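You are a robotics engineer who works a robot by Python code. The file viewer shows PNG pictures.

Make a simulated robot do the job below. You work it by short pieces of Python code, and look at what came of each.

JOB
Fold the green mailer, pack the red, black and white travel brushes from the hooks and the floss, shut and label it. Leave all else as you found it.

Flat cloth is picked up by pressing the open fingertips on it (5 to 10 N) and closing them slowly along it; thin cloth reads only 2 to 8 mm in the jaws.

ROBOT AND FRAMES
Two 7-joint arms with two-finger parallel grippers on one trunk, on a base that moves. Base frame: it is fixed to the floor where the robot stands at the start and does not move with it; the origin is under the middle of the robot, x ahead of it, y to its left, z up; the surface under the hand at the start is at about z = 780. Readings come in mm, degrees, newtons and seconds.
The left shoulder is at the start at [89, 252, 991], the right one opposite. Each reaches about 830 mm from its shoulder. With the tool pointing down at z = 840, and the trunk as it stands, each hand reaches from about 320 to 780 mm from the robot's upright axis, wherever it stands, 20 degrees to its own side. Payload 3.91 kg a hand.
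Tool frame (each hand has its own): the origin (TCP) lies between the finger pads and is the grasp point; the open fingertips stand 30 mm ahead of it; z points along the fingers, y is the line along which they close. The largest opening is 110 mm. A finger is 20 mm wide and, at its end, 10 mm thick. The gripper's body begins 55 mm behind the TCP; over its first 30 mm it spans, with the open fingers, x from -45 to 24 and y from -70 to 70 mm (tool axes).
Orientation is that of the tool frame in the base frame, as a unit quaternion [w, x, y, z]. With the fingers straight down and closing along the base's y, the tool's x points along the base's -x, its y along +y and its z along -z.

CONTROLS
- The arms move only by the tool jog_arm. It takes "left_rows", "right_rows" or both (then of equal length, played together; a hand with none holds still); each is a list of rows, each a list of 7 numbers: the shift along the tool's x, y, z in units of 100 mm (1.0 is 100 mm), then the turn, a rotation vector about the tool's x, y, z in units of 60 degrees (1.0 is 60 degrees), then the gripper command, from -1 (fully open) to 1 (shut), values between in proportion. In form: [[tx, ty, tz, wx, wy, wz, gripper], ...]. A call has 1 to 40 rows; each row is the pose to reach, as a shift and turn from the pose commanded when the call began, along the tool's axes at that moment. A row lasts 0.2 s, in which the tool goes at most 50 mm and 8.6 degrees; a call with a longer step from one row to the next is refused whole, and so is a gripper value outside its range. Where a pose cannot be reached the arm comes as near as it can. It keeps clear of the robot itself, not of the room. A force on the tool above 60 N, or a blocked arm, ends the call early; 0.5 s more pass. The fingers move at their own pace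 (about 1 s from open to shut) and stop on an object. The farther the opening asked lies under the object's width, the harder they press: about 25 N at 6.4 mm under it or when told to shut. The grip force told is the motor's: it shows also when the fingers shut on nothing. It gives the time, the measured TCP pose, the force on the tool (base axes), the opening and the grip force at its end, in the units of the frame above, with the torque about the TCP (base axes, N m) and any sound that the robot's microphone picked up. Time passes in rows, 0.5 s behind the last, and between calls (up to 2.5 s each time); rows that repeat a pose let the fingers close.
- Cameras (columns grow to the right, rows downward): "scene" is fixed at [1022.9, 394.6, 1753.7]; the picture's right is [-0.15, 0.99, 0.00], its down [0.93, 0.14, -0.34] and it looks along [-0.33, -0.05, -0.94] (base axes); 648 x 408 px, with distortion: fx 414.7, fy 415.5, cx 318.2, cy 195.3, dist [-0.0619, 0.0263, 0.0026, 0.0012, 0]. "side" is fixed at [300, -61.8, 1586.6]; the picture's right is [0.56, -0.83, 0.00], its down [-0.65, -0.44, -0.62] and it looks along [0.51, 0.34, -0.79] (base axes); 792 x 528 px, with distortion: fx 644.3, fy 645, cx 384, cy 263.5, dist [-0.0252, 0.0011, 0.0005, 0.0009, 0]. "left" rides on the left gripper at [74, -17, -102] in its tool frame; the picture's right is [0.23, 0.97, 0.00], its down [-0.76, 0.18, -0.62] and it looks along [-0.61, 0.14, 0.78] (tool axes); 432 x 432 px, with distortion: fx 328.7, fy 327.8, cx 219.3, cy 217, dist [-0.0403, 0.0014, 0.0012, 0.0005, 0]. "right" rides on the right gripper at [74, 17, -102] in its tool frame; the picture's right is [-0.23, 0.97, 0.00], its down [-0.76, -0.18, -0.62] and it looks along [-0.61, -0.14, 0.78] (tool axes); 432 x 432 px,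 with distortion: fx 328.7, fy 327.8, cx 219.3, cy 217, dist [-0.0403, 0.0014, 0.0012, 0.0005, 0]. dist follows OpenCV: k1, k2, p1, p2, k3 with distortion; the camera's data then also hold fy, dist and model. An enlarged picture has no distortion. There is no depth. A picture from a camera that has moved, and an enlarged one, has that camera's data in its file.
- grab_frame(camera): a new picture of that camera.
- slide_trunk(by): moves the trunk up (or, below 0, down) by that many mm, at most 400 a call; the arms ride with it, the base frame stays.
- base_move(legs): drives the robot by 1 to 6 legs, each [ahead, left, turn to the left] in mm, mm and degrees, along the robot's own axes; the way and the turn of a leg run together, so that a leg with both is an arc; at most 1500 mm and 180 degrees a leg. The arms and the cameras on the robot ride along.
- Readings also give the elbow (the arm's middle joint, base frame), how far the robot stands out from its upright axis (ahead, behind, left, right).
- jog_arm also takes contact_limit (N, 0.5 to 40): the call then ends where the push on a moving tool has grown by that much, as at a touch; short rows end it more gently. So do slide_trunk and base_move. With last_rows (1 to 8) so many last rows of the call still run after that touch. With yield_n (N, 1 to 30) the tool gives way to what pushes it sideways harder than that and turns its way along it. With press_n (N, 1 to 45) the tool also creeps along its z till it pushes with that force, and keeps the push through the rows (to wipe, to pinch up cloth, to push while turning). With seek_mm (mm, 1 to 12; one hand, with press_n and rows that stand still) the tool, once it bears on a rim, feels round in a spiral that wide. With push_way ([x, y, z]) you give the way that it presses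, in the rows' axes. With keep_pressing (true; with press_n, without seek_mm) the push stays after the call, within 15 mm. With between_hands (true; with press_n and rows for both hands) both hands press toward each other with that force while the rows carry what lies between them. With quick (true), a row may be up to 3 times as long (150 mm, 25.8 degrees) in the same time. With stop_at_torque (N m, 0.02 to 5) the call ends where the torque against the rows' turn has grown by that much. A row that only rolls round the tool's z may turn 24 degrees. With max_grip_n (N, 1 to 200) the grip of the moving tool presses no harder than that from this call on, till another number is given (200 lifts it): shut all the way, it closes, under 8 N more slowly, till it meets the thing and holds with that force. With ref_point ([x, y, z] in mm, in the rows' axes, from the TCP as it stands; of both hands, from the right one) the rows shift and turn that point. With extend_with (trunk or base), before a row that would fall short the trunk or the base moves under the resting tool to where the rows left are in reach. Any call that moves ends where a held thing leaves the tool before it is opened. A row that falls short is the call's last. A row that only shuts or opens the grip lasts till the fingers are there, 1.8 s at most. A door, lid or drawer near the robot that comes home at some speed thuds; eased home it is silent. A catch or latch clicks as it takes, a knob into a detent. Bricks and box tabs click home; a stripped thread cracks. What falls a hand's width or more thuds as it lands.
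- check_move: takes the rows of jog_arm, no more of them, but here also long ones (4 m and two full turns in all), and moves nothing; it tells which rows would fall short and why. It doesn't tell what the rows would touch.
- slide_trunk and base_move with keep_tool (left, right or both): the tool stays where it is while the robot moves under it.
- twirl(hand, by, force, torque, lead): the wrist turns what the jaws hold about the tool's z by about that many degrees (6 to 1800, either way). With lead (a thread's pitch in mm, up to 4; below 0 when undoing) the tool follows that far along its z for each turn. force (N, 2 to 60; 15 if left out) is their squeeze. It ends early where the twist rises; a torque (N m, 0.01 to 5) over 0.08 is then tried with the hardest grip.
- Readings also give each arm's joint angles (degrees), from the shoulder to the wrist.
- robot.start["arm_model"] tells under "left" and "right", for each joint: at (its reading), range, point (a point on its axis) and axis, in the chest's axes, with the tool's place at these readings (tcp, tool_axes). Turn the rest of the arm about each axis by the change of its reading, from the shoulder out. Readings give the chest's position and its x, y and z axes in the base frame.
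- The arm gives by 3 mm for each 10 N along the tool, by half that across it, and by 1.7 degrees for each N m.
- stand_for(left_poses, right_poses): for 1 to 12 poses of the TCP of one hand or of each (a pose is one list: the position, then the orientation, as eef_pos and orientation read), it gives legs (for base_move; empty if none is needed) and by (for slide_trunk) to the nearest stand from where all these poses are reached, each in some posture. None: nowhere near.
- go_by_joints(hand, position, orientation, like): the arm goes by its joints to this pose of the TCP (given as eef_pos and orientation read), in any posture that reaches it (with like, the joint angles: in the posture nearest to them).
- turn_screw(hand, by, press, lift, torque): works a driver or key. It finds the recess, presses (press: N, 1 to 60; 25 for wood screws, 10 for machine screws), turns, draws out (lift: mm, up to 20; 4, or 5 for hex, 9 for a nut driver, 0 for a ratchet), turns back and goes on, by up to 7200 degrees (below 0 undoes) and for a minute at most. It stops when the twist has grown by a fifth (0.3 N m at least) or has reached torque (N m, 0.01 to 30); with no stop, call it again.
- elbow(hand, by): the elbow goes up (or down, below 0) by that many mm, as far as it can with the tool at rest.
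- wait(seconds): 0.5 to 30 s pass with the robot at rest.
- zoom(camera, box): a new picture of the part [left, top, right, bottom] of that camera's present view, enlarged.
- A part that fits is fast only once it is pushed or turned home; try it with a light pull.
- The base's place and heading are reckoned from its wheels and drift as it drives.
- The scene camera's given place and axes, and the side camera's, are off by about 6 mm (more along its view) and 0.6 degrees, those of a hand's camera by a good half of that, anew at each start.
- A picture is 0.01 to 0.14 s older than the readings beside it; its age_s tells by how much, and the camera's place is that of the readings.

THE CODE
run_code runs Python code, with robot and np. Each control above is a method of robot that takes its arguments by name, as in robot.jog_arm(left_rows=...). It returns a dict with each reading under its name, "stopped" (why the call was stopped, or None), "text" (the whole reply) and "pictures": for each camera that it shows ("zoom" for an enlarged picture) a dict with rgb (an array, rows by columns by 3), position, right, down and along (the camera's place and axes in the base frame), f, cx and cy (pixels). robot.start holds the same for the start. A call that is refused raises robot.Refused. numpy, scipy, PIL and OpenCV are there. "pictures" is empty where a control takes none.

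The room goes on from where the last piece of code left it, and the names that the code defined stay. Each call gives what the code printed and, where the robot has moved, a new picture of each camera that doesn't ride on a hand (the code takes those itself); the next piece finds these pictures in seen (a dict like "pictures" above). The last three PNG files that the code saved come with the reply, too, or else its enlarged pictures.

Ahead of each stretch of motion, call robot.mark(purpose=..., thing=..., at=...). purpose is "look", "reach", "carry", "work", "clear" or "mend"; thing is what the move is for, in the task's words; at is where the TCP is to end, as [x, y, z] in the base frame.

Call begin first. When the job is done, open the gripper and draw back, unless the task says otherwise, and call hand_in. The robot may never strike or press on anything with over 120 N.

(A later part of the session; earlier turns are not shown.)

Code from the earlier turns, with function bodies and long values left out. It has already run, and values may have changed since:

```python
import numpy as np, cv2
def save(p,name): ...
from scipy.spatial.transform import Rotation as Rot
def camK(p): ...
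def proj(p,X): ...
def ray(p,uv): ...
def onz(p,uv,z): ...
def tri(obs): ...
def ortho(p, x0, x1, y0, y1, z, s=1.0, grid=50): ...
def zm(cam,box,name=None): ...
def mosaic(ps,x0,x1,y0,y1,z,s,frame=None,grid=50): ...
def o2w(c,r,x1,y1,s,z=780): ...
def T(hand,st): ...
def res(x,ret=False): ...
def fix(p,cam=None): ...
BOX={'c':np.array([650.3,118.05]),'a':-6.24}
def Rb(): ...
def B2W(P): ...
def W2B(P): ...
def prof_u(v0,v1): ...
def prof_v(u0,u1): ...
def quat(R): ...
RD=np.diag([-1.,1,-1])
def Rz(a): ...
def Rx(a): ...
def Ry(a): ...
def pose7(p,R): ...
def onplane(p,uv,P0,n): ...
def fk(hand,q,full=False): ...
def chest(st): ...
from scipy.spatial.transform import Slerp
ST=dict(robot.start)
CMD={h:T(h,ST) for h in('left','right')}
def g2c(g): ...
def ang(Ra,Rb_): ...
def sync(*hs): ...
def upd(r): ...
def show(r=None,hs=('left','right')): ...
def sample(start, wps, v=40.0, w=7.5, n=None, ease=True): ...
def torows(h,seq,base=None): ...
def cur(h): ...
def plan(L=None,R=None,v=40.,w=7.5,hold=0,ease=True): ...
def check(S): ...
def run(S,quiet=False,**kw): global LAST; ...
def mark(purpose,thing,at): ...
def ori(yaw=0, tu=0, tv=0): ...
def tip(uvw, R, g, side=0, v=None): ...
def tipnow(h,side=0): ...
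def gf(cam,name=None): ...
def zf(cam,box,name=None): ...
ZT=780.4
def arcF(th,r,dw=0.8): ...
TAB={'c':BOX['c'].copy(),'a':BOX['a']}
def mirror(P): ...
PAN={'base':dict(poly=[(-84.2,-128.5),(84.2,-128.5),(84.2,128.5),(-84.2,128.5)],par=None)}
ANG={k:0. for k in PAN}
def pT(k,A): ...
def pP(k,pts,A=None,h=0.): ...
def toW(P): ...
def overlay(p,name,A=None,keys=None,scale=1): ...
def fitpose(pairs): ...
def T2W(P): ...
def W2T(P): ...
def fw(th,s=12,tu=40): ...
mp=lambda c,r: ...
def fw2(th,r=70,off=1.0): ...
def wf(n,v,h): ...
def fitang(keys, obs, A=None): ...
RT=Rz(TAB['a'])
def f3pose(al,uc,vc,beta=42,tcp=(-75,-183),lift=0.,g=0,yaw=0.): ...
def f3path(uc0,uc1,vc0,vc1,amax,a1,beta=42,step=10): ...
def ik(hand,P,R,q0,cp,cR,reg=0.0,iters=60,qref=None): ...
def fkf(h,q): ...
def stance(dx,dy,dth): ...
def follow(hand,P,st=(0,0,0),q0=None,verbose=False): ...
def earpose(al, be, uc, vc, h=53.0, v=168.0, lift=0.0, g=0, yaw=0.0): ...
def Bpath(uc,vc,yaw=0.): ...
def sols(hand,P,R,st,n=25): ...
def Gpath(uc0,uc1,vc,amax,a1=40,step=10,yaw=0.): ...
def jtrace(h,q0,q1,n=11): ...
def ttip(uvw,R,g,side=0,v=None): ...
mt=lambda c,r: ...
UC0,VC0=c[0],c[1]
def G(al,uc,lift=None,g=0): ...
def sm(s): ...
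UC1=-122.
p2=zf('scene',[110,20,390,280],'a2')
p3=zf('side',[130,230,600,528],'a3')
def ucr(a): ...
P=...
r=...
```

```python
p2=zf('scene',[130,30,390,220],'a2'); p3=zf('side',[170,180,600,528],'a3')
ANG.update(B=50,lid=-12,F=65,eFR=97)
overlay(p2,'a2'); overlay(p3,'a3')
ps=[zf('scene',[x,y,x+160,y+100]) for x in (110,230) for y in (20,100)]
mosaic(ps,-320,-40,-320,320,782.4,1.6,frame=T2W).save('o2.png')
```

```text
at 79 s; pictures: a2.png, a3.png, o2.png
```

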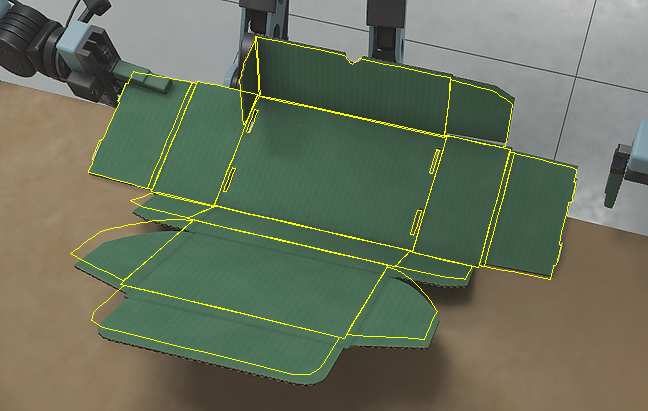

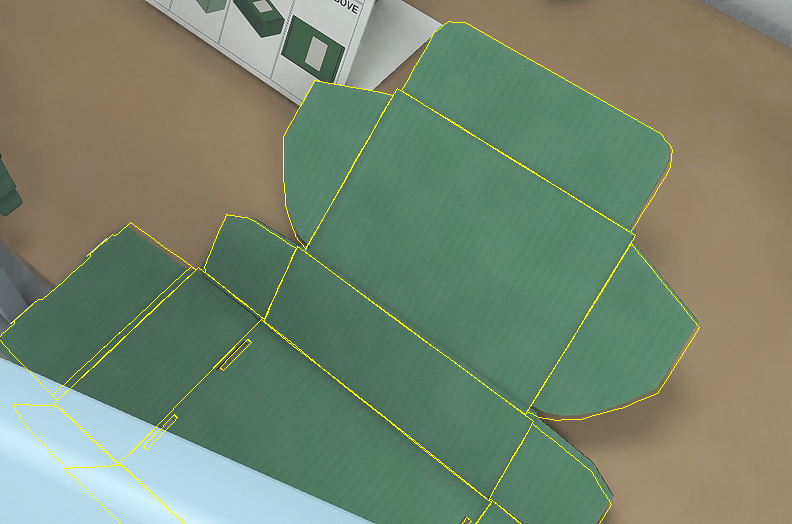

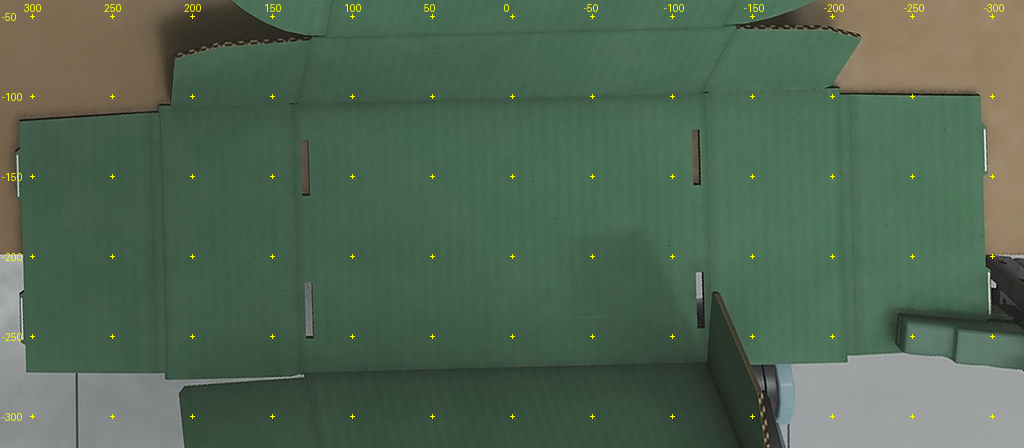

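```python
mt=lambda c,r:T2W([-40-r/1.6,320-c/1.6,0])
fitpose([((44.7,122.2),mt(305,168)),((44.7,-122.2),mt(696,157)),((-44.7,122.2),mt(309,310)),((-44.7,-122.2),mt(700.5,300)),((78.7,300),mt(20,121)),((78.7,-300),mt(980,95))])
print(W2T(B2W([0,0,0])),BOX['a']-TAB['a'])
fitang(['B','lid','eBL','eBR','dL','dR'],[(p2,(133,212),'eBR',(150,-205.5)),(p2,(471,286),'eBL',(150,205.5)),(p2,(75,266),'dR',(300,-191.5)),(p2,(429,347),'dL',(300,191.5)),(p2,(125,297),'lid',(333,-117.5)),(p2,(344,347),'lid',(333,117.5)),
 (p3,(397,89),'lid',(333,117.5)),(p3,(634,236),'lid',(333,-117.5)),(p3,(315,80),'dL',(300,191.5)),(p3,(697,327),'dR',(300,-191.5)),(p3,(227,214),'eBL',(150,205.5)),(p3,(613,496),'eBR',(150,-205.5))])
# hand as point cloud (tool axes) for clearance tests against panels
from matplotlib.path import Path as MPath
```

```text
fit [465.9 143.9] -4.698481327825959 res [0.4 0.3 0.4 0.2 0.2 0.4]
[-186.1    5.7    0. ] 1.5415186721740408
{'B': np.float64(47.3), 'lid': np.float64(-12.4), 'eBL': np.float64(-4.1), 'eBR': np.float64(-6.4), 'dL': np.float64(0.1), 'dR': np.float64(-1.2)} rms 1.48
Traceback (most recent call last):
  File "code55", line 8, in <module>
    from matplotlib.path import Path as MPath
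ModuleNotFoundError: No module named 'matplotlib'
at 79 s; pictures: none, as the robot has not moved
```

```python
from scipy.spatial import cKDTree
def boxpts(x0,x1,y0,y1,z0,z1,d=5):
    g=[np.linspace(a,b,max(2,int(abs(b-a)/d)+1)) for a,b in((x0,x1),(y0,y1),(z0,z1))]
    P=np.stack(np.meshgrid(*g,indexing='ij'),-1).reshape(-1,3)
    m=sum((P[:,i]==g[i][0])|(P[:,i]==g[i][-1]) for i in range(3))>0; return P[m]
def cyl(r,z0,z1): return np.array([[r*np.cos(a),r*np.sin(a),z] for a in np.linspace(0,6.28,36) for z in np.arange(z0,z1+1,6)])
_B=np.r_[boxpts(-24,24,-70,70,-110,-55),boxpts(-45,-24,-20,20,-95,-55),cyl(45,-140,-110),cyl(45,-230,-140)]
def handparts(h,g):
    cy=17 if h=='right' else -17; out={'body':_B,'cam':np.r_[boxpts(62,102,cy-20,cy+20,-132,-90),boxpts(40,70,cy-8,cy+8,-150,-125)]}
    for s,n in((1,'f+'),(-1,'f-')):
        F=np.r_[boxpts(-10,10,g/2,g/2+10,5,30,3),boxpts(-10,10,g/2,g/2+15,-50,5,4),boxpts(-12,12,g/2,g/2+22,-72,-50)]; out[n]=F*[1,s,1]
    return out
def polydist(P2,poly):
    poly=np.array(poly,float); a=poly; b=np.roll(poly,-1,0); d=b-a
    t=np.clip(((P2[:,None]-a)*d).sum(-1)/(d*d).sum(-1),0,1); D=np.linalg.norm(P2[:,None]-a-t[...,None]*d,axis=-1).min(1)
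    x,y=P2[:,0:1],P2[:,1:2]
    with np.errstate(all='ignore'): cr=((a[:,1]>y)!=(b[:,1]>y))&(x<d[:,0]*(y-a[:,1])/d[:,1]+a[:,0])
    return np.where(cr.sum(1)%2==1,0,D)
def clear(h,pose,A=None,other=None,thr=14):
    p,R,g=pose[:3]; A=A or ANG; out=[]
    for n,pts in handparts(h,g).items():
        W=p+pts@R.T; Bx=W2B(W)-[0,0,ZT]; Tt=W2T(W)-[0,0,ZT]
        for k in PAN:
            Rk,tk=pT(k,A); L=(Bx-tk)@Rk; m=np.abs(L[:,2])<thr+2
            if m.any():
                d=np.hypot(polydist(L[m,:2],PAN[k]['poly']),L[m,2]).min()-1
                if d<thr: out.append(f'{n}-{k}:{d:.0f}')
        d=np.where(Tt[:,0]>-200.5,Tt[:,2],np.hypot(Tt[:,0]+200.5,np.maximum(Tt[:,2],0))).min()
        if d<thr: out.append(f'{n}-table:{d:.0f}')
        if other is not None:
            O=np.concatenate(list(handparts('left' if h=='right' else 'right',other[2]).values()))@other[1].T+other[0]
            d=cKDTree(O).query(W)[0].min()
            if d<30: out.append(f'{n}-other:{d:.0f}')
    return out
def earpt(k,r,h,A=None,off=0.):
    su=1 if k[1]=='B' else -1; sv=1 if k[2]=='L' else -1
    return pP(k,[(su*(84.2+h),sv*(125.5+r))],A,off)[0]
def backear(side,thB,h=48,tu=15,g=40):
    # waypoints (box frame) for the outer finger's pad tip; returns list of (pose, model angles)
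    sv=1 if side=='L' else -1; R=ori(0,tu=tu,tv=-sv*40); k='eB'+side; out=[]
    for e,dB,r,off in [(-5,0,90,10),(-5,0,86,-12),(-5,0,66,-17),(20,8,66,-9),(50,12,66,-2),(80,8,66,-1),(110,-2,66,-1),(140,-10,64,-1),(160,-14,62,-1),(172,-18,62,-1)]:
        A=dict(ANG); A['B']=thB+dB; A[k]=e
        out.append((tip(earpt(k,r,h,A,off),R,g,sv),A))
    return out
BOXsave=dict(BOX); BOX['c']=T2W([-141,5,0])[:2]; BOX['a']=TAB['a']
pinL=tip((72,62,2),ori(0),110)
for ps_,A in backear('R',47): print(np.round(W2B(ps_[0])-[0,0,ZT]),A['eBR'],clear('right',ps_,A,pinL))
print('pin',clear('left',pinL))
BOX.update(BOXsave)
```

```text
[ 106. -220.   72.] -5 ['f--eBR:10']
[ 122. -214.   57.] -5 ['f+-eBR:1', 'f--eBR:8']
[ 124. -194.   55.] -5 ['f+-eBR:-1', 'f--eBR:-1', 'f--table:12']
[  91. -195.   83.] 20 ['f+-eBR:13', 'f--eBR:-1']
[  57. -173.  102.] 50 ['f--eBR:-1']
[  49. -142.  112.] 80 ['f--eBR:-1']
[  65. -108.  114.] 110 ['f--eBR:-1']
[ 88. -81.  98.] 140 ['f+-other:24', 'f--eBR:-1']
[103. -72.  80.] 160 ['f+-other:19', 'f--B:12', 'f--eBR:-1']
[112. -68.  67.] 172 ['f+-other:27', 'f--B:-0', 'f--eBR:-1']
pin ['f+-base:0', 'f+-B:1', 'f+-eBL:3', 'f+-oL:1', 'f+-table:2', 'f--base:0', 'f--B:1', 'f--table:2']
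at 79 s; pictures: none, as the robot has not moved
```

```python
def backear(side,thB,h=46,tu=22):
    sv=1 if side=='L' else -1; R=ori(0,tu=tu,tv=-sv*40); k='eB'+side; out=[]
    for e,dB,r,off,g in [(-5,0,94,8,70),(-5,0,87,-14,70),(-5,0,68,-19,70),(20,8,67,-11,70),(50,12,66,-3,60),(80,8,66,-2,45),(110,-2,66,-2,30),(140,-10,64,-2,24),(160,-13,62,-3,24),(171,-16,62,-4,24)]:
        A=dict(ANG); A['B']=thB+dB; A[k]=e
        out.append((tip(earpt(k,r,h,A,off),R,g,sv),A))
    return out
BOX['c']=T2W([-141,5,0])[:2]; BOX['a']=TAB['a']
pinL=tip((45,105,2),ori(0),110)
BE=backear('R',47)
for ps_,A in BE: print(np.round(W2B(ps_[0])-[0,0,ZT]),A['eBR'],clear('right',ps_,A,pinL))
BOX.update(BOXsave)
sync(); p,R=CMD['right']; 
app=(BE[0][0][0]+RT@[-35,-25,35],BE[0][0][1],70)
slr=Slerp([0,1],Rot.from_matrix([R,app[1]]))
Rw=[(p,R,22,10),(p-R[:,2]*35+RT@[-3,0,0],R,34),(p-R[:,2]*74+RT@[-8,0,8],R,36),(T2W([-250,-345,ZT+75]),slr(0.15).as_matrix(),45),(T2W([-175,-305,ZT+125]),slr(0.55).as_matrix(),60),app]
RL=RT@RD
Lw=[ttip((-175,270,105),RL,110),ttip((-150,110,95),RL,110),ttip((-138,30,45),RL,110),ttip((-124,26,6),RL,110)]
S=plan(Lw,Rw,v=38); check(S)
for i in range(0,len(S['left']),2): print(i,clear('left',S['left'][i],other=S['right'][i]),clear('right',S['right'][i]))
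check({'right':S['right']+[b[0] for b in BE]})
e,Q,PT=follow('right',S['right'][::2]+[b[0] for b in BE],verbose=True)
```

```text
[  99. -212.   77.] -5 ['f--eBR:14']
[ 114. -203.   62.] -5 ['f--eBR:10', 'f--table:10']
[ 117. -184.   60.] -5 ['f+-eBR:12', 'f--eBR:-1', 'f--table:8']
[  83. -185.   88.] 20 ['f--eBR:0']
[  50. -167.  105.] 50 ['f--eBR:-1']
[  44. -141.  110.] 80 ['f--eBR:0']
[  60. -113.  108.] 110 ['f+-eBR:12', 'f--eBR:-0']
[ 84. -88.  91.] 140 ['f+-eBR:5', 'f--eBR:-1']
[ 97. -78.  75.] 160 ['f+-eBR:9', 'f--eBR:-1']
[105. -75.  65.] 171 ['f+-eBR:14', 'f--B:5', 'f--eBR:-1']
13 rows; check: right hand would fall short: row 13 (row 13: joint 2, 5 at its end (1 is at the shoulder); short by 29.0 mm and 5.0 degrees; another posture of the arm reaches the last pose; with extend_with the robot looks for a place from which the rows are in reach)
0 [] ['body-table:5', 'f+-iR:7', 'f--iR:6']
2 [] ['body-table:14']
4 [] []
6 [] []
8 [] []
10 [] []
12 ['f+-base:4', 'f+-B:10', 'f+-table:6', 'f--base:4', 'f--B:13', 'f--table:6'] []
23 rows; check: right hand would fall short: row 13, 14, 15, 16, 17, 18, 19, 20, 21, 22, 23 (row 13: joint 2, 5 at its end (1 is at the shoulder); short by 29.0 mm and 5.0 degrees; another posture of the arm reaches the last pose; with extend_with the robot looks for a place from which the rows are in reach)
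[ -56  116   45  129 -128  -34  -87] 0.0 elbow [-320. -697.  966.] wrist [-263. -456.  782.] wr chest [ 346. -307.  -23.]
[ -46  110   33  129 -139  -39  -78] 0.0 elbow [-354. -720.  986.] wrist [-271. -503.  783.] wr chest [ 334. -352.  -31.]
[ -16   98   15  134 -159  -34  -54] 0.0 elbow [-423. -749. 1001.] wrist [-275. -533.  838.] wr chest [ 296. -382.   10.]
[  13  108    1  138 -160  -24  -41] 0.1 elbow [-416. -736. 1075.] wrist [-252. -517.  932.] wr chest [ 260. -369.  101.]
[   6  126   17  132 -152  -17  -39] 0.0 elbow [-362. -678. 1153.] wrist [-204. -467.  992.] wr chest [ 268. -325.  180.]
[   3  142   22  125 -147  -13  -38] 0.0 elbow [-324. -603. 1203.] wrist [-166. -413. 1018.] wr chest [ 288. -274.  227.]
[  -7  145   31  119 -162   -5  -27] 35.2 elbow [-289. -583. 1182.] wrist [-142. -377. 1005.] wr chest [ 318. -242.  233.]
[ -19  145   38  112 -162   -1  -32] 49.0 elbow [-253. -576. 1135.] wrist [-114. -360.  963.] wr chest [ 367. -228.  216.]
[ -24  145   41  109 -162   -1  -35] 55.8 elbow [-241. -574. 1113.] wrist [-103. -355.  946.] wr chest [ 387. -224.  209.]
[ -39  145   67  100  -83   29 -118] 0.0 elbow [-218. -565. 1054.] wrist [ -79. -301.  975.] wr chest [ 393. -173.  250.]
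[ -34  143   67  108  -87   31 -110] 0.0 elbow [-230. -578. 1077.] wrist [-112. -302. 1003.] wr chest [ 350. -170.  254.]
[-31 144  67 114 -93  32 -98] 0.0 elbow [-232. -571. 1094.] wrist [-145. -284. 1020.] wr chest [ 315. -148.  249.]
[ -51  145   92  113 -103   50  -98] 3.1 elbow [-211. -563. 1010.] wrist [-151. -260. 1026.] wr chest [ 309. -124.  251.]
[ -51  145   92  108 -103   49  -97] 66.8 elbow [-211. -563. 1011.] wrist [-124. -267. 1028.] wr chest [ 328. -134.  269.]
[ -53  145   92  102 -104   48  -98] 123.6 elbow [-211. -562.  999.] wrist [ -94. -277. 1013.] wr chest [ 361. -147.  274.]
[ -55  145   92   99 -105   47  -99] 148.2 elbow [-210. -562.  989.] wrist [ -79. -283.  997.] wr chest [ 382. -155.  269.]
[ -56  145   92   97 -106   46 -100] 159.2 elbow [-211. -562.  982.] wrist [ -71. -287.  987.] wr chest [ 394. -160.  265.]
at 79 s; pictures: scene, side
```

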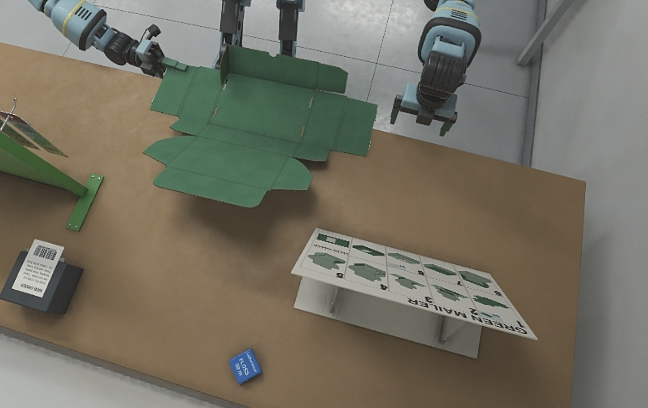

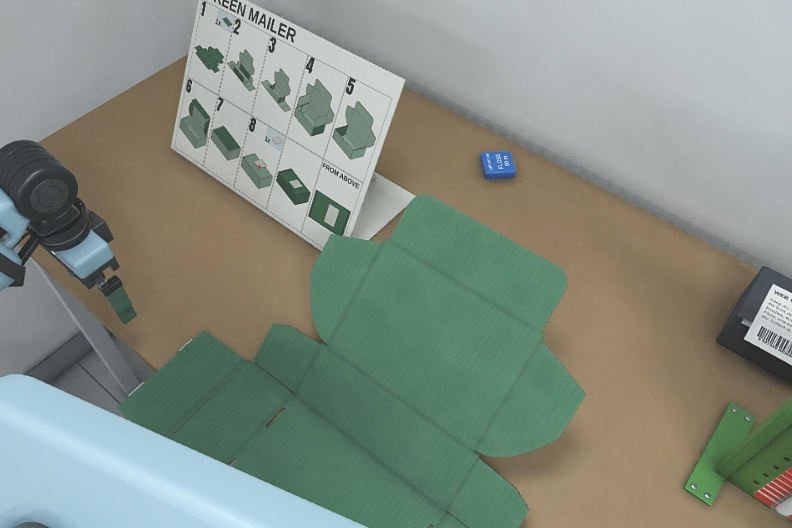

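```python
Rw=[(p,R,22,10),(p-R[:,2]*35+RT@[-3,0,0],R,34),(p-R[:,2]*74+RT@[-8,0,8],R,40),(T2W([-245,-350,ZT+80]),slr(0.1).as_matrix(),55),(T2W([-185,-360,ZT+165]),slr(0.2).as_matrix(),70)]
S=plan(Lw,Rw,v=36); r=check(S)
if 'every row is in reach' in r['text']:
    mark('clear','right side flap of the green mailer',Rw[-1][0]); run(S); sync()
    Lw2=[ttip((-112,26,5.5),RL,110),ttip((-67,26,5.5),RL,110)]
    mark('work','green mailer',Lw2[-1][0]); run(plan(L=Lw2,v=11))
    ps=[zf('scene',[x,y,x+160,y+100]) for x in (110,230) for y in (20,100)]
    mosaic(ps,-320,-40,-320,320,782.4,1.6,frame=T2W).save('o2.png')
```

```text
14 rows; check: every row is in reach
t 82.7 stopped: None {"left joints allow a turn about the tool's z of": [230.0, -110.0], "right joints allow a turn about the tool's z of": [240.0, -140.0], 'stops so far': '1, the hardest at 72 N'}
  left box [ 64.3  19.6 816.3] err [ 1.7  1.  -0.1] 0.1 F [ 0.2 -0.3 -0.6] gap 110.3 0.0 q [124  36 -85 101  89 -94  59]
  right box [ -10.6 -366.5  946.1] err [-1.9 -0.9  0.7] 0.4 F [-0.6  0.8 -0.7] gap 70.4 0.1 q [  20  119   -3  129 -145  -42  -43]
t 84.2 stopped: None {"left joints allow a turn about the tool's z of": [220.0, -120.0], 'stops so far': '1, the hardest at 72 N'}
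  left box [118.1  17.2 815.2] err [-1.5  0.1 -0.7] 0.2 F [ 0.1 -0.7  0.5] gap 110.3 0.1 q [124  30 -84  87  88 -94  50]
at 84 s; pictures: scene, side, o2.png
```

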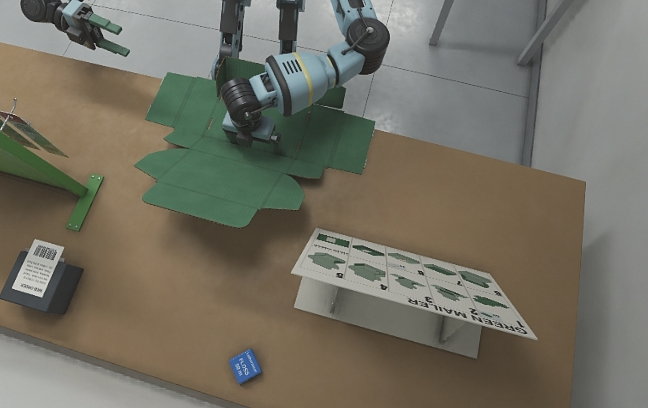

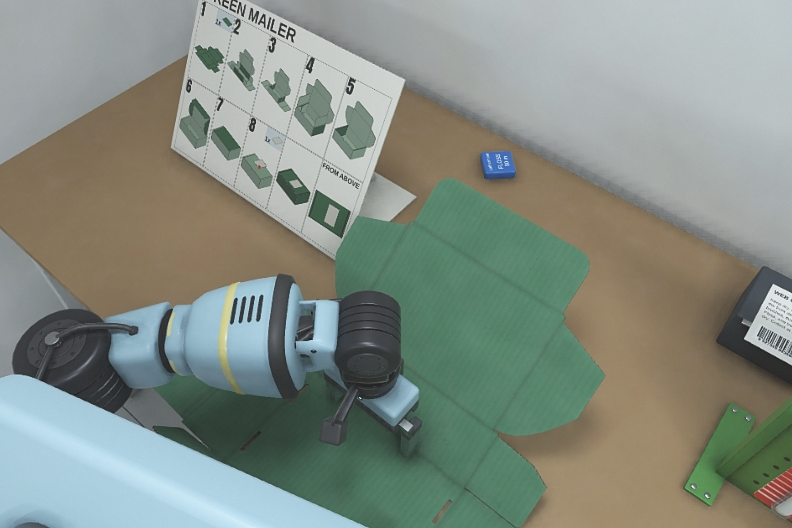

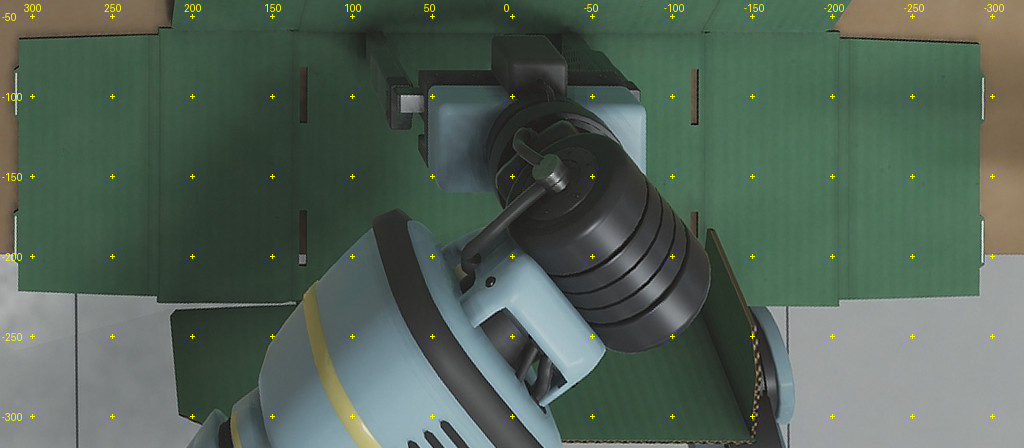

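```python
fitpose([((44.7,122.2),mt(303.5,95)),((44.7,-122.2),mt(694.5,97)),((-44.7,122.2),mt(303,238)),((-44.7,-122.2),mt(694.5,240)),((78.7,300),mt(19,39)),((78.7,-300),mt(980,43))])
print(W2T(B2W([0,0,0])),BOX['a']-TAB['a'])
sync('left')
Lw=[tip((58,45,12),ori(0),110),tip((42,92,10),ori(0),110),tip((40,100,4),ori(0),110,v=10)]
mark('reach','green mailer',Lw[-1][0]); run(plan(L=Lw,v=30)); sync('left')
mark('work','green mailer',Lw[-1][0]); run({'left':[cur('left')]*3},press_n=25,keep_pressing=True)
BE=backear('R',47); cp,cR=stance(0,0,0)
for dv in ([-35,-25,35],[-60,-70,70]):
    app=(BE[0][0][0]+RT@np.array(dv),BE[0][0][1],70)
    qa,e,pts=ik('right',app[0],app[1],[130,45,-85,115,-110,50,-110],cp,cR); print(qa.round(),e,W2T(pts[3]).round())
    jtrace('right',ST['right_joint angles'],qa)
e,Q,PT=follow('right',[b[0] for b in BE],q0=qa,verbose=True)
```

```text
fit [507.5 141.9] -6.488301726829113 res [0.1 0.3 0.  0.3 0.3 0.5]
[-144.6    8.2    0. ] -0.248301726829113
t 85.7 stopped: None {"left joints allow a turn about the tool's z of": [210.0, -120.0], 'stops so far': '1, the hardest at 72 N'}
  left box [ 39.9  98.5 815.3] err [-0.1 -1.5  0.9] 0.1 F [1.4 0.2 0.5] gap 110.3 0.0 q [123  44 -84  97  88 -94  46]
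t 86.7 stopped: None {"left joints allow a turn about the tool's z of": [210.0, -120.0], 'stops so far': '1, the hardest at 72 N'}
  left box [ 40.5  98.3 812.9] err [ 0.5 -0.2 -2.4] 0.4 F [-2.9  3.4 23.6] gap 110.3 0.1 q [123  44 -84  97  88 -94  46]
[ 127.   49.  -85.  116.  -93.   50. -113.] 0.0007451262222404355 [-257. -634. 1000.]
0.0 tcp [-189. -360.  167.] z [ 0.1  1.  -0.2] x [-1.   0.1 -0.1] wrist [-210. -546.  198.] elbow [-417. -712.  357.]
0.1 tcp [-146. -399.  178.] z [ 0.4  0.9 -0.1] x [-0.9  0.3 -0.2] wrist [-216. -575.  198.] elbow [-446. -734.  327.]
0.2 tcp [-112. -434.  180.] z [ 0.6  0.8 -0.1] x [-0.8  0.5 -0.2] wrist [-218. -591.  191.] elbow [-464. -748.  290.]
0.3 tcp [ -85. -456.  172.] z [ 0.7  0.7 -0. ] x [-0.7  0.7 -0.2] wrist [-214. -595.  180.] elbow [-467. -756.  251.]
0.4 tcp [ -63. -458.  158.] z [ 0.7  0.7 -0.1] x [-0.7  0.7 -0.2] wrist [-203. -586.  169.] elbow [-457. -756.  213.]
0.5 tcp [ -45. -440.  142.] z [ 0.8  0.7 -0.1] x [-0.7  0.7 -0.2] wrist [-188. -564.  164.] elbow [-434. -749.  182.]
0.6 tcp [ -34. -404.  129.] z [ 0.7  0.7 -0.2] x [-0.7  0.7 -0.2] wrist [-170. -532.  166.] elbow [-401. -736.  162.]
0.7 tcp [ -33. -356.  120.] z [ 0.6  0.7 -0.3] x [-0.8  0.6 -0.2] wrist [-153. -492.  177.] elbow [-363. -717.  155.]
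0.8 tcp [ -41. -305.  116.] z [ 0.5  0.7 -0.4] x [-0.8  0.5 -0.3] wrist [-140. -446.  196.] elbow [-323. -693.  162.]
0.9 tcp [ -59. -260.  113.] z [ 0.4  0.7 -0.6] x [-0.9  0.2 -0.3] wrist [-135. -398.  220.] elbow [-286. -665.  184.]
1.0 tcp [ -82. -230.  112.] z [ 0.3  0.6 -0.7] x [-0.9  0.  -0.4] wrist [-137. -351.  247.] elbow [-257. -634.  219.]
[ 130.   58.  -82.  121.  -86.   54. -117.] 0.0011732871299662713 [-292. -672. 1013.]
0.0 tcp [-189. -360.  167.] z [ 0.1  1.  -0.2] x [-1.   0.1 -0.1] wrist [-210. -546.  198.] elbow [-417. -712.  357.]
0.1 tcp [-148. -396.  182.] z [ 0.4  0.9 -0.1] x [-0.9  0.3 -0.2] wrist [-217. -571.  203.] elbow [-447. -732.  332.]
0.2 tcp [-115. -429.  189.] z [ 0.6  0.8 -0.1] x [-0.8  0.5 -0.2] wrist [-221. -587.  202.] elbow [-466. -746.  301.]
0.3 tcp [ -91. -452.  187.] z [ 0.7  0.7 -0.1] x [-0.7  0.7 -0.2] wrist [-220. -591.  197.] elbow [-472. -755.  266.]
0.4 tcp [ -72. -459.  179.] z [ 0.7  0.7 -0.1] x [-0.7  0.7 -0.2] wrist [-213. -585.  193.] elbow [-466. -757.  232.]
0.5 tcp [ -58. -447.  167.] z [ 0.8  0.6 -0.1] x [-0.7  0.7 -0.2] wrist [-201. -569.  192.] elbow [-448. -754.  204.]
0.6 tcp [ -50. -419.  157.] z [ 0.7  0.7 -0.2] x [-0.7  0.7 -0.2] wrist [-188. -544.  197.] elbow [-421. -746.  185.]
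0.7 tcp [ -51. -380.  151.] z [ 0.7  0.7 -0.3] x [-0.8  0.6 -0.2] wrist [-174. -512.  210.] elbow [-387. -733.  177.]
0.8 tcp [ -62. -337.  148.] z [ 0.5  0.7 -0.4] x [-0.8  0.5 -0.3] wrist [-164. -475.  230.] elbow [-352. -715.  183.]
0.9 tcp [ -82. -300.  147.] z [ 0.4  0.7 -0.6] x [-0.9  0.2 -0.3] wrist [-160. -436.  254.] elbow [-319. -695.  201.]
1.0 tcp [-107. -275.  147.] z [ 0.3  0.6 -0.7] x [-0.9  0.  -0.4] wrist [-162. -396.  282.] elbow [-292. -672.  232.]
[ 124   43  -87  107  -95   47 -117] 0.0 elbow [-236. -604.  985.] wrist [-102. -326.  992.] wr chest [ 367. -196.  249.]
[ 122   41  -88  102  -95   46 -119] 0.0 elbow [-229. -591.  977.] wrist [ -86. -318.  977.] wr chest [ 389. -189.  247.]
[ 122   37  -88  101  -97   46 -117] 0.0 elbow [-220. -575.  975.] wrist [ -84. -298.  975.] wr chest [ 394. -170.  248.]
[ 125   40  -87  108  -99   48 -110] 0.0 elbow [-226. -587.  990.] wrist [-117. -299. 1003.] wr chest [ 350. -167.  251.]
[ 127   38  -86  114 -102   51 -101] 0.0 elbow [-222. -580. 1000.] wrist [-150. -280. 1020.] wr chest [ 316. -145.  247.]
[ 127   34  -86  113 -104   52  -97] 0.0 elbow [-212. -558. 1004.] wrist [-157. -255. 1026.] wr chest [ 309. -119.  249.]
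[ 127   29  -86  107 -104   52  -99] 0.0 elbow [-201. -528. 1002.] wrist [-140. -227. 1023.] wr chest [327. -93. 259.]
[ 125   24  -87   99 -104   50 -102] 0.0 elbow [-194. -500.  992.] wrist [-116. -202. 1007.] wr chest [358. -71. 260.]
[ 124   22  -88   94 -104   48 -105] 0.0 elbow [-192. -488.  982.] wrist [-102. -192.  990.] wr chest [379. -63. 256.]
[ 123   21  -88   92 -104   47 -106] 0.0 elbow [-191. -482.  976.] wrist [ -95. -189.  980.] wr chest [392. -61. 252.]
at 87 s; pictures: scene, side
```

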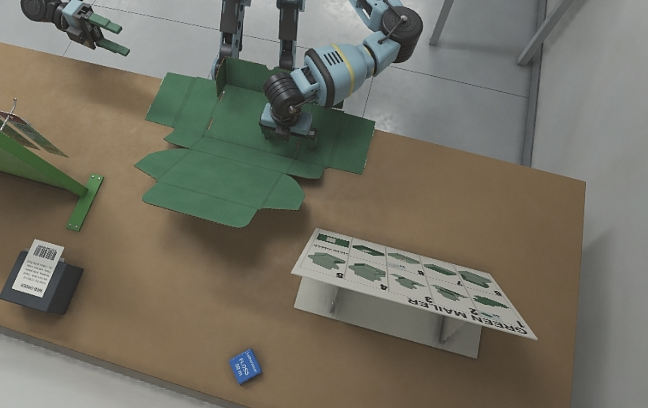

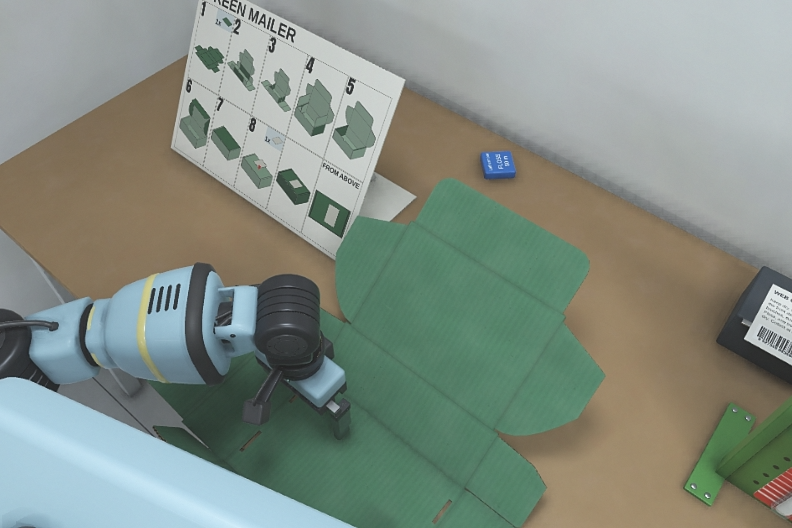

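```python
app=(BE[0][0][0]+RT@np.array([-75,-85,88]),BE[0][0][1],70)
qa,e,pts=ik('right',app[0],app[1],[130,55,-85,120,-90,55,-115],cp,cR); print(qa.round(),W2T(app[0]))
mark('reach','right back ear of the green mailer',app[0])
r=robot.go_by_joints(hand='right',position=[float(x) for x in app[0]],orientation=quat(app[1]),like=[float(x) for x in qa]); upd(r); CMD['right']=app[:2]; show(r); print(W2T(ST['right_elbow']),r.get('left_still pressing with'))
sync('right')
check({'right':[b[0] for b in BE]})
```

```text
[ 132.   61.  -81.  124.  -83.   56. -117.] [-121.8 -289.6  945.1]
t 92.0 stopped: None {'stops so far': '1, the hardest at 72 N'}
  left box [ 40.5  98.3 812.9] err [ 0.5 -0.2 -2.4] 0.2 F [-2.8  3.  24. ] gap 110.2 0.1 q [123  44 -84  96  88 -94  46]
  right box [  23.5 -297.3  944.2] err [-0.6  0.4 -0.9] 0.3 F [-0.3  0.8 -0.3] gap 70.4 0.0 q [ 131   61  -80  124  -83   56 -117]
[-303.9 -685.5 1015.6] 25
10 rows; check: every row is in reach
at 92 s; pictures: scene, side
```

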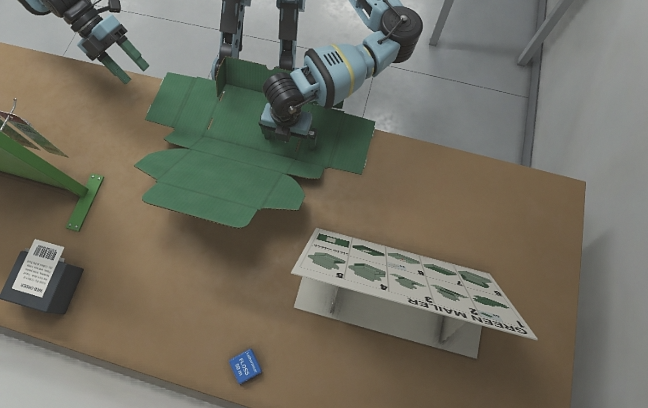

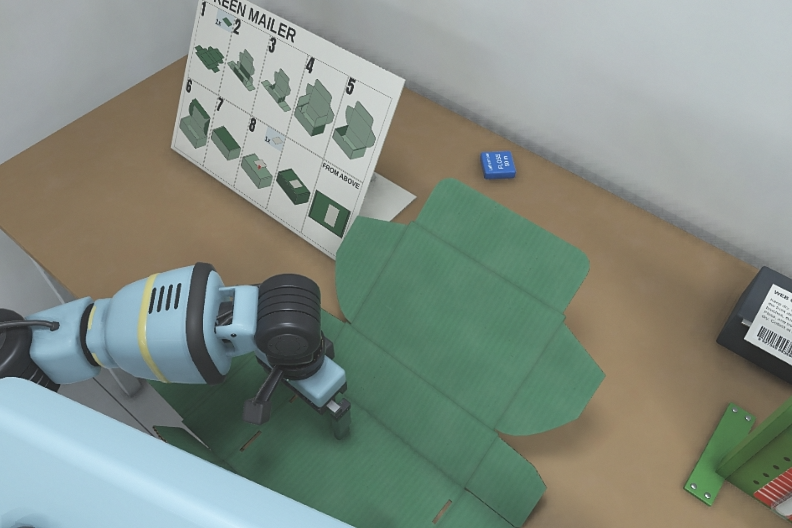

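```python
W=[b[0] for b in BE]
mark('reach','right back ear of the green mailer',W[2][0])
run(plan(R=[W[0]+(35,),W[1]+(14,),W[2]+(12,)]),quiet=True)
pa=gf('right','a1')
mark('work','right back ear of the green mailer',W[-1][0])
r=run(plan(R=W[3:],v=20,hold=2)); print(r['right_torque'],r.get('right_mean force'))
p1=gf('right','a2'); p3=zf('side',[380,380,600,528],'a3')
```

```text
t 97.4 stopped: None {"right joints allow a turn about the tool's z of": [320.0, -70.0], 'stops so far': '1, the hardest at 72 N'}
  right box [104.9 -75.7 845.7] err [-0.3 -0.8  0.4] 0.2 F [ 0.1 -1.1  0.4] gap 23.9 0.0 q [ 123   21  -88   92 -104   48 -106]
[0.01, 0.02, 0.01] [-0.59, -0.27, 0.28]
at 97 s; pictures: scene, side, a1.png, a2.png, a3.png
```

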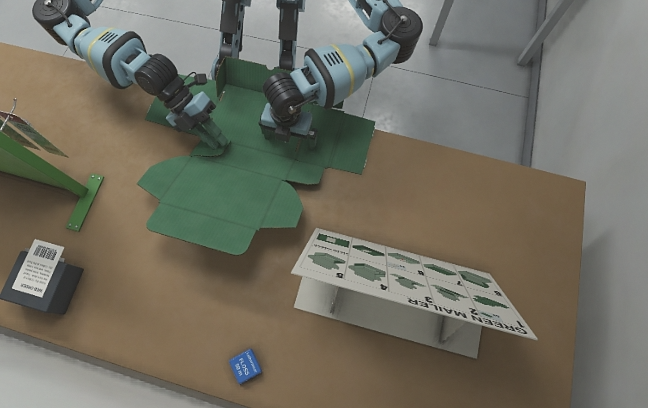

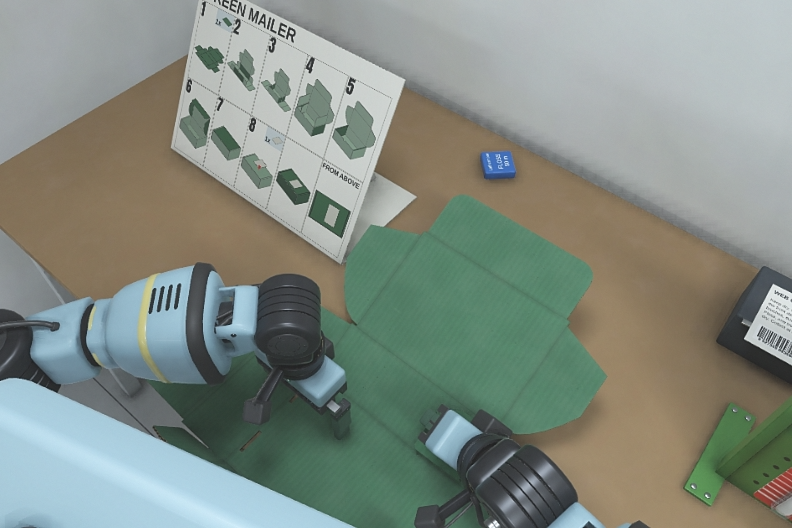

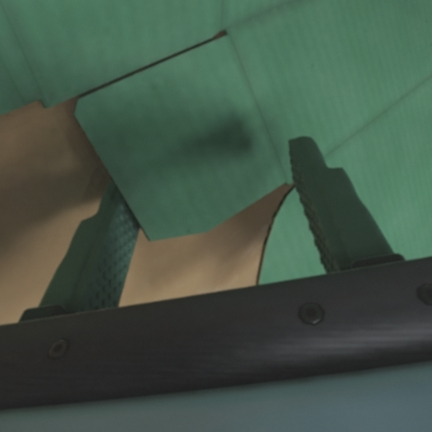

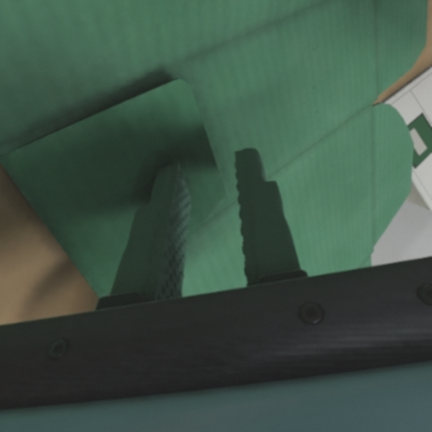

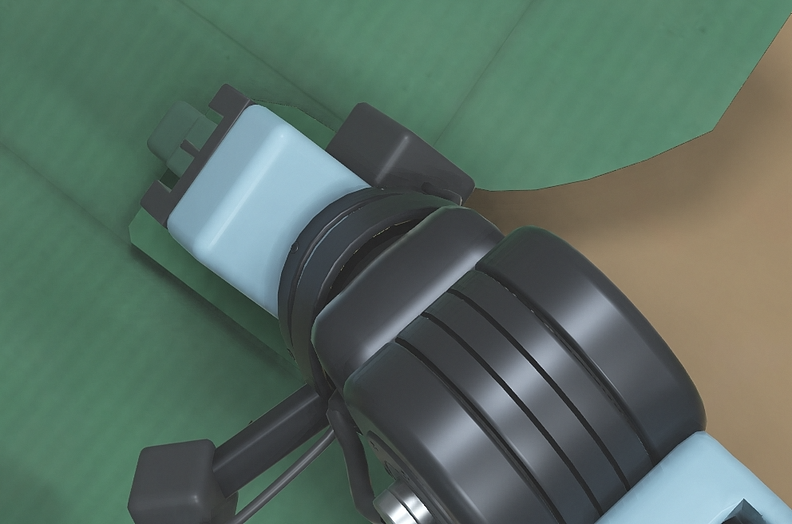

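```python
sync('right')
Rw=[W[7][:3],(W[6][0]+Rb()@[-6,8,6],W[6][1],36),tip((25,-62,95),ori(0,tu=8,tv=15),55),tip((10,-58,40),ori(0),60),tip((10,-58,5),ori(0),60,v=18)]
S=plan(R=Rw,v=28)
Lp=T('left',ST)+(110,)
A=dict(ANG); A['eBR']=97
for i in range(3,len(S['right'])): print(i,clear('right',S['right'][i],A,Lp))
r=check(S)
```

```text
3 ['f--eBR:-1']
4 ['f--eBR:-1']
5 ['f--eBR:9']
6 []
7 []
8 []
9 ['body-other:18']
10 ['body-other:14', 'f+-other:28']
11 ['body-other:9', 'f+-other:28']
12 ['body-other:9', 'f+-base:3', 'f+-table:5', 'f+-other:28', 'f--base:3', 'f--table:5']
13 rows; check: every row is in reach
at 97 s; pictures: scene, side
```

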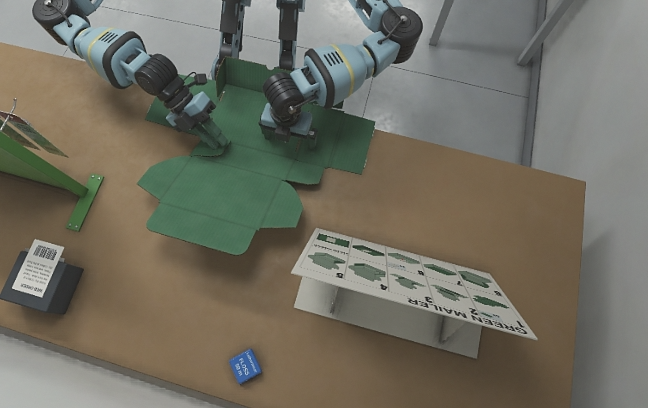

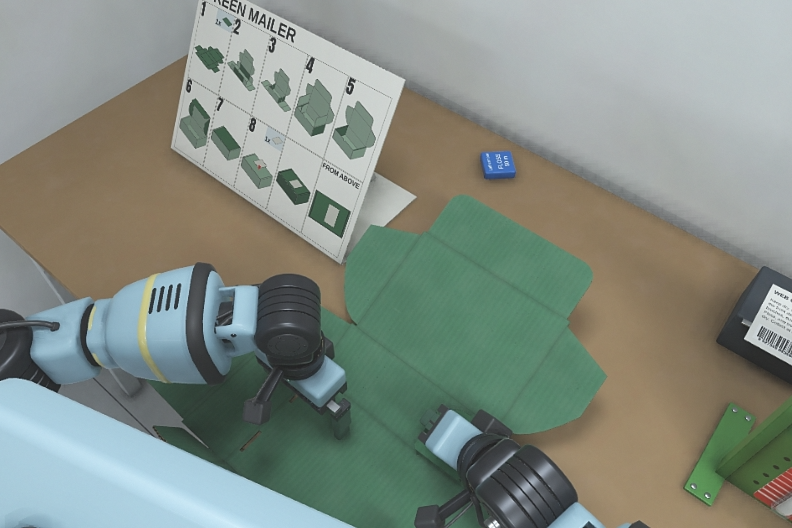

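```python
mark('clear','right back ear of the green mailer',Rw[1][0])
run(plan(R=Rw[:2],v=25),quiet=True)
p,R=T('left',ST); CMD['left']=(p-[0,0,8.],R)
ANG['eBR']=97
BEL=backear('L',44); WL=[b[0] for b in BEL]
Lw=[tip((40,110,35),ori(0),100),tip((45,170,75),ori(0,tu=10,tv=-20),80),(WL[0][0]+Rb()@[-18,14,22],WL[0][1],70)]
S=plan(Lw,Rw[2:],v=30)
for i in range(len(S['left'])): print(i,clear('left',S['left'][i],other=S['right'][i]),clear('right',S['right'][i]))
r=check(S)
if 'every row is in reach' in r['text']:
    mark('reach','green mailer',Rw[-1][0]); run(S); sync()
    mark('work','green mailer',Rw[-1][0]); run({'right':[cur('right')]*3},press_n=25,keep_pressing=True); sync('left')
    p2=zf('scene',[130,30,390,260],'a2'); p3=zf('side',[170,180,620,528],'a3'); p1=gf('left','a1')
    overlay(p2,'a2'); overlay(p3,'a3'); overlay(p1,'a1',scale=2)
```

```text
0 [] ['f--eBR:1']
1 [] ['f--eBR:9']
2 [] []
3 [] []
4 [] []
5 [] []
6 [] []
7 [] []
8 [] ['f+-base:3', 'f+-table:5', 'f--base:3', 'f--table:5']
9 rows; check: every row is in reach
t 101.8 stopped: None {"left joints allow a turn about the tool's z of": [170.0, -180.0], "right joints allow a turn about the tool's z of": [270.0, -70.0], 'stops so far': '1, the hardest at 72 N'}
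  left box [ 81.1 227.6 872. ] err [-1.3  1.3 -5.4] 0.4 F [-0.1 -0.3 -0.4] gap 69.9 0.0 q [111  61 -65  77 118 -76  -2]
  right box [ 10.5 -58.2 815.1] err [ 0.5 -0.2 -0.3] 0.3 F [-0.1  0.2 -0.4] gap 59.7 0.0 q [132  -2 -96  76 -83  86 -96]
t 102.7 stopped: None {"right joints allow a turn about the tool's z of": [270.0, -70.0], 'stops so far': '1, the hardest at 72 N'}
  right box [ 10.5 -58.  811.8] err [ 0.1  0.2 -3.3] 0.3 F [-0.9 -2.2 24.3] gap 59.9 0.0 q [132  -2 -96  76 -83  85 -96]
at 103 s; pictures: scene, side, a2.png, a3.png, a1.png
```

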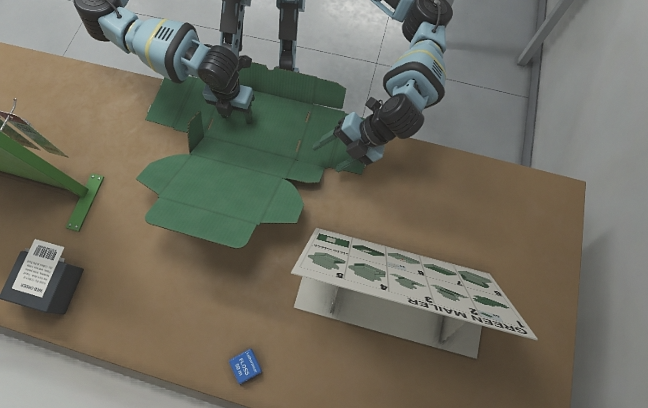

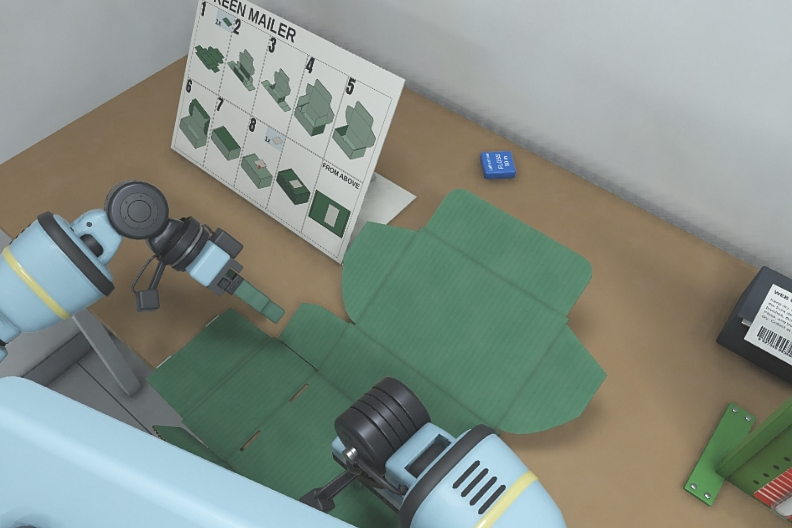

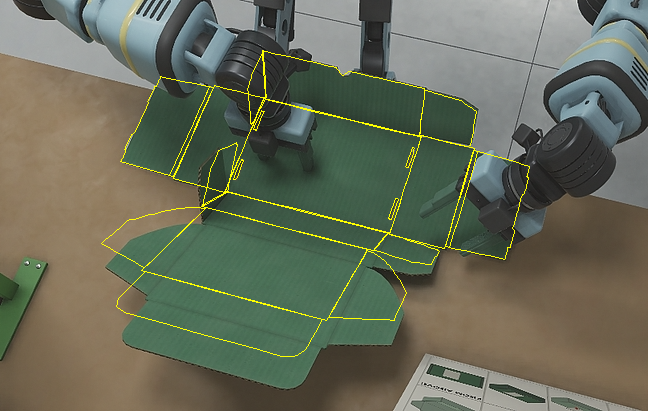

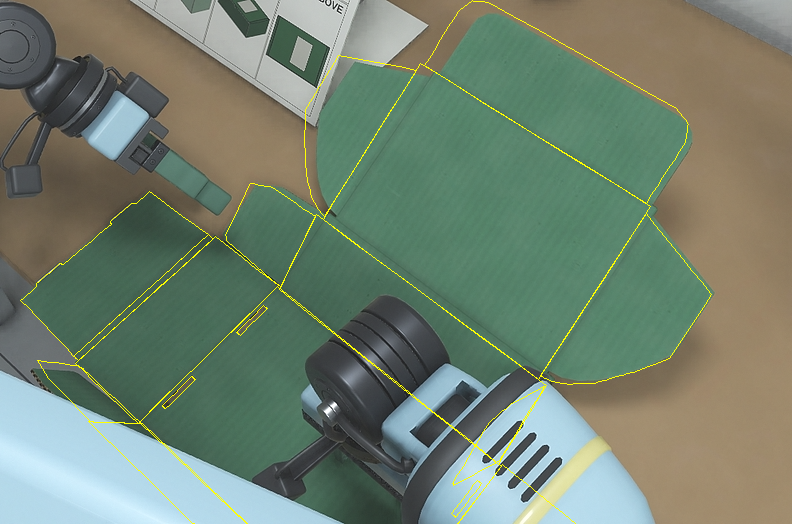

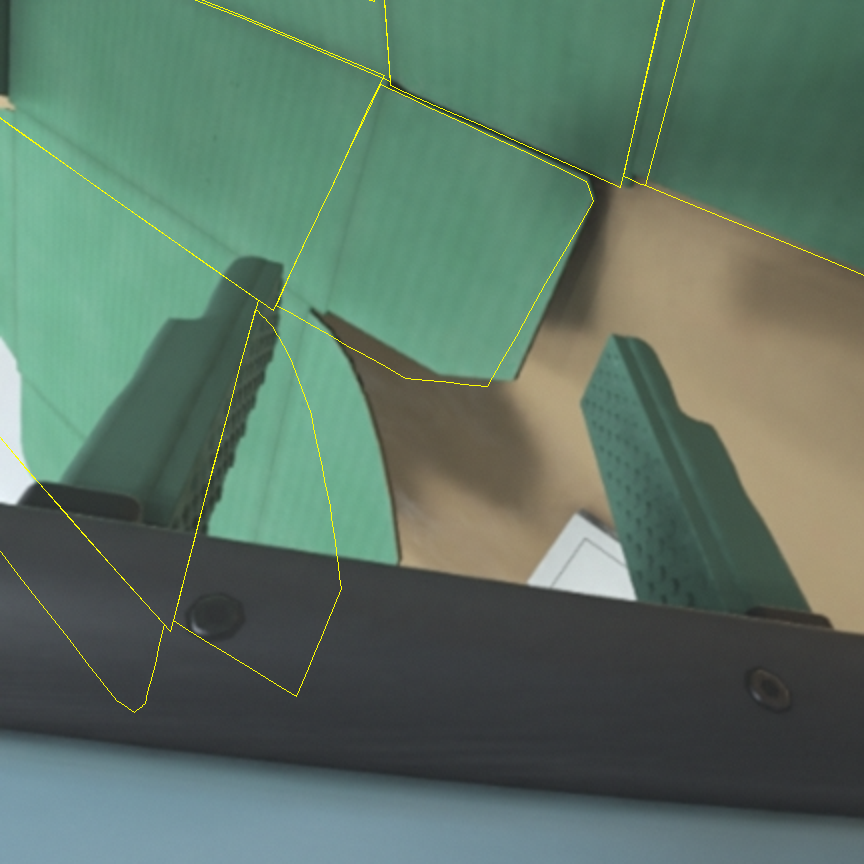

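```python
fitang(['B','lid','eBL','eBR'],[(p1,(164,156),'B',(167.2,125.5)),(p1,(258,190),'eBL',(150,205.5)),(p2,(106,267),'dR',(300,-191.5)),(p2,(393,345),'dL',(300,191.5)),(p3,(351,62),'dL',(300,191.5)),(p3,(713,293),'dR',(300,-191.5)),(p2,(200,163),'eBR',(150,-205.5)),(p2,(229,142),'eBR',(89,-204))])
def backear(side,thB,h=50,tu=22):
    sv=1 if side=='L' else -1; R=ori(0,tu=tu,tv=-sv*40); k='eB'+side; out=[]
    for e,dB,r,off,g in [(-2,0,94,8,70),(-2,0,86,-10,70),(-2,0,70,-13,70),(20,9,68,-10,70),(50,16,66,-3,60),(80,12,66,-2,45),(110,4,66,-2,30),(140,-3,64,-2,24),(160,-6,62,-3,24),(170,-8,62,-4,24)]:
        A=dict(ANG); A['B']=thB+dB; A[k]=e
        out.append((tip(earpt(k,r,h,A,off),R,g,sv),A))
    return out
BEL=backear('L',ANG['B']); WL=[b[0] for b in BEL]; Rp=T('right',ST)+(60,)
for ps_,A in BEL: print(np.round(W2B(ps_[0])-[0,0,ZT]),A['eBL'],clear('left',ps_,A,Rp))
check({'left':WL})
```

```text
{'B': np.float64(33.8), 'lid': np.float64(-5.6), 'eBL': np.float64(-6.2), 'eBR': np.float64(89.8)} rms 2.64
[106. 212.  75.] -2 []
[116. 204.  60.] -2 ['f+-eBL:9', 'f+-table:8']
[117. 187.  58.] -2 ['f+-eBL:-1', 'f+-table:6']
[ 94. 185.  87.] 20 ['f+-eBL:-0']
[ 63. 167. 110.] 50 ['f+-eBL:-1']
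[ 59. 141. 117.] 80 ['f+-eBL:0']
[ 73. 113. 111.] 110 ['f+-eBL:0', 'f--eBL:14']
[94. 88. 92.] 140 ['f+-eBL:-0', 'f--eBL:6']
[106.  78.  74.] 160 ['f+-eBL:-1', 'f--eBL:10']
[111.  75.  64.] 170 ['f+-B:7', 'f+-eBL:-1']
10 rows; check: every row is in reach
at 103 s; pictures: scene, side
```

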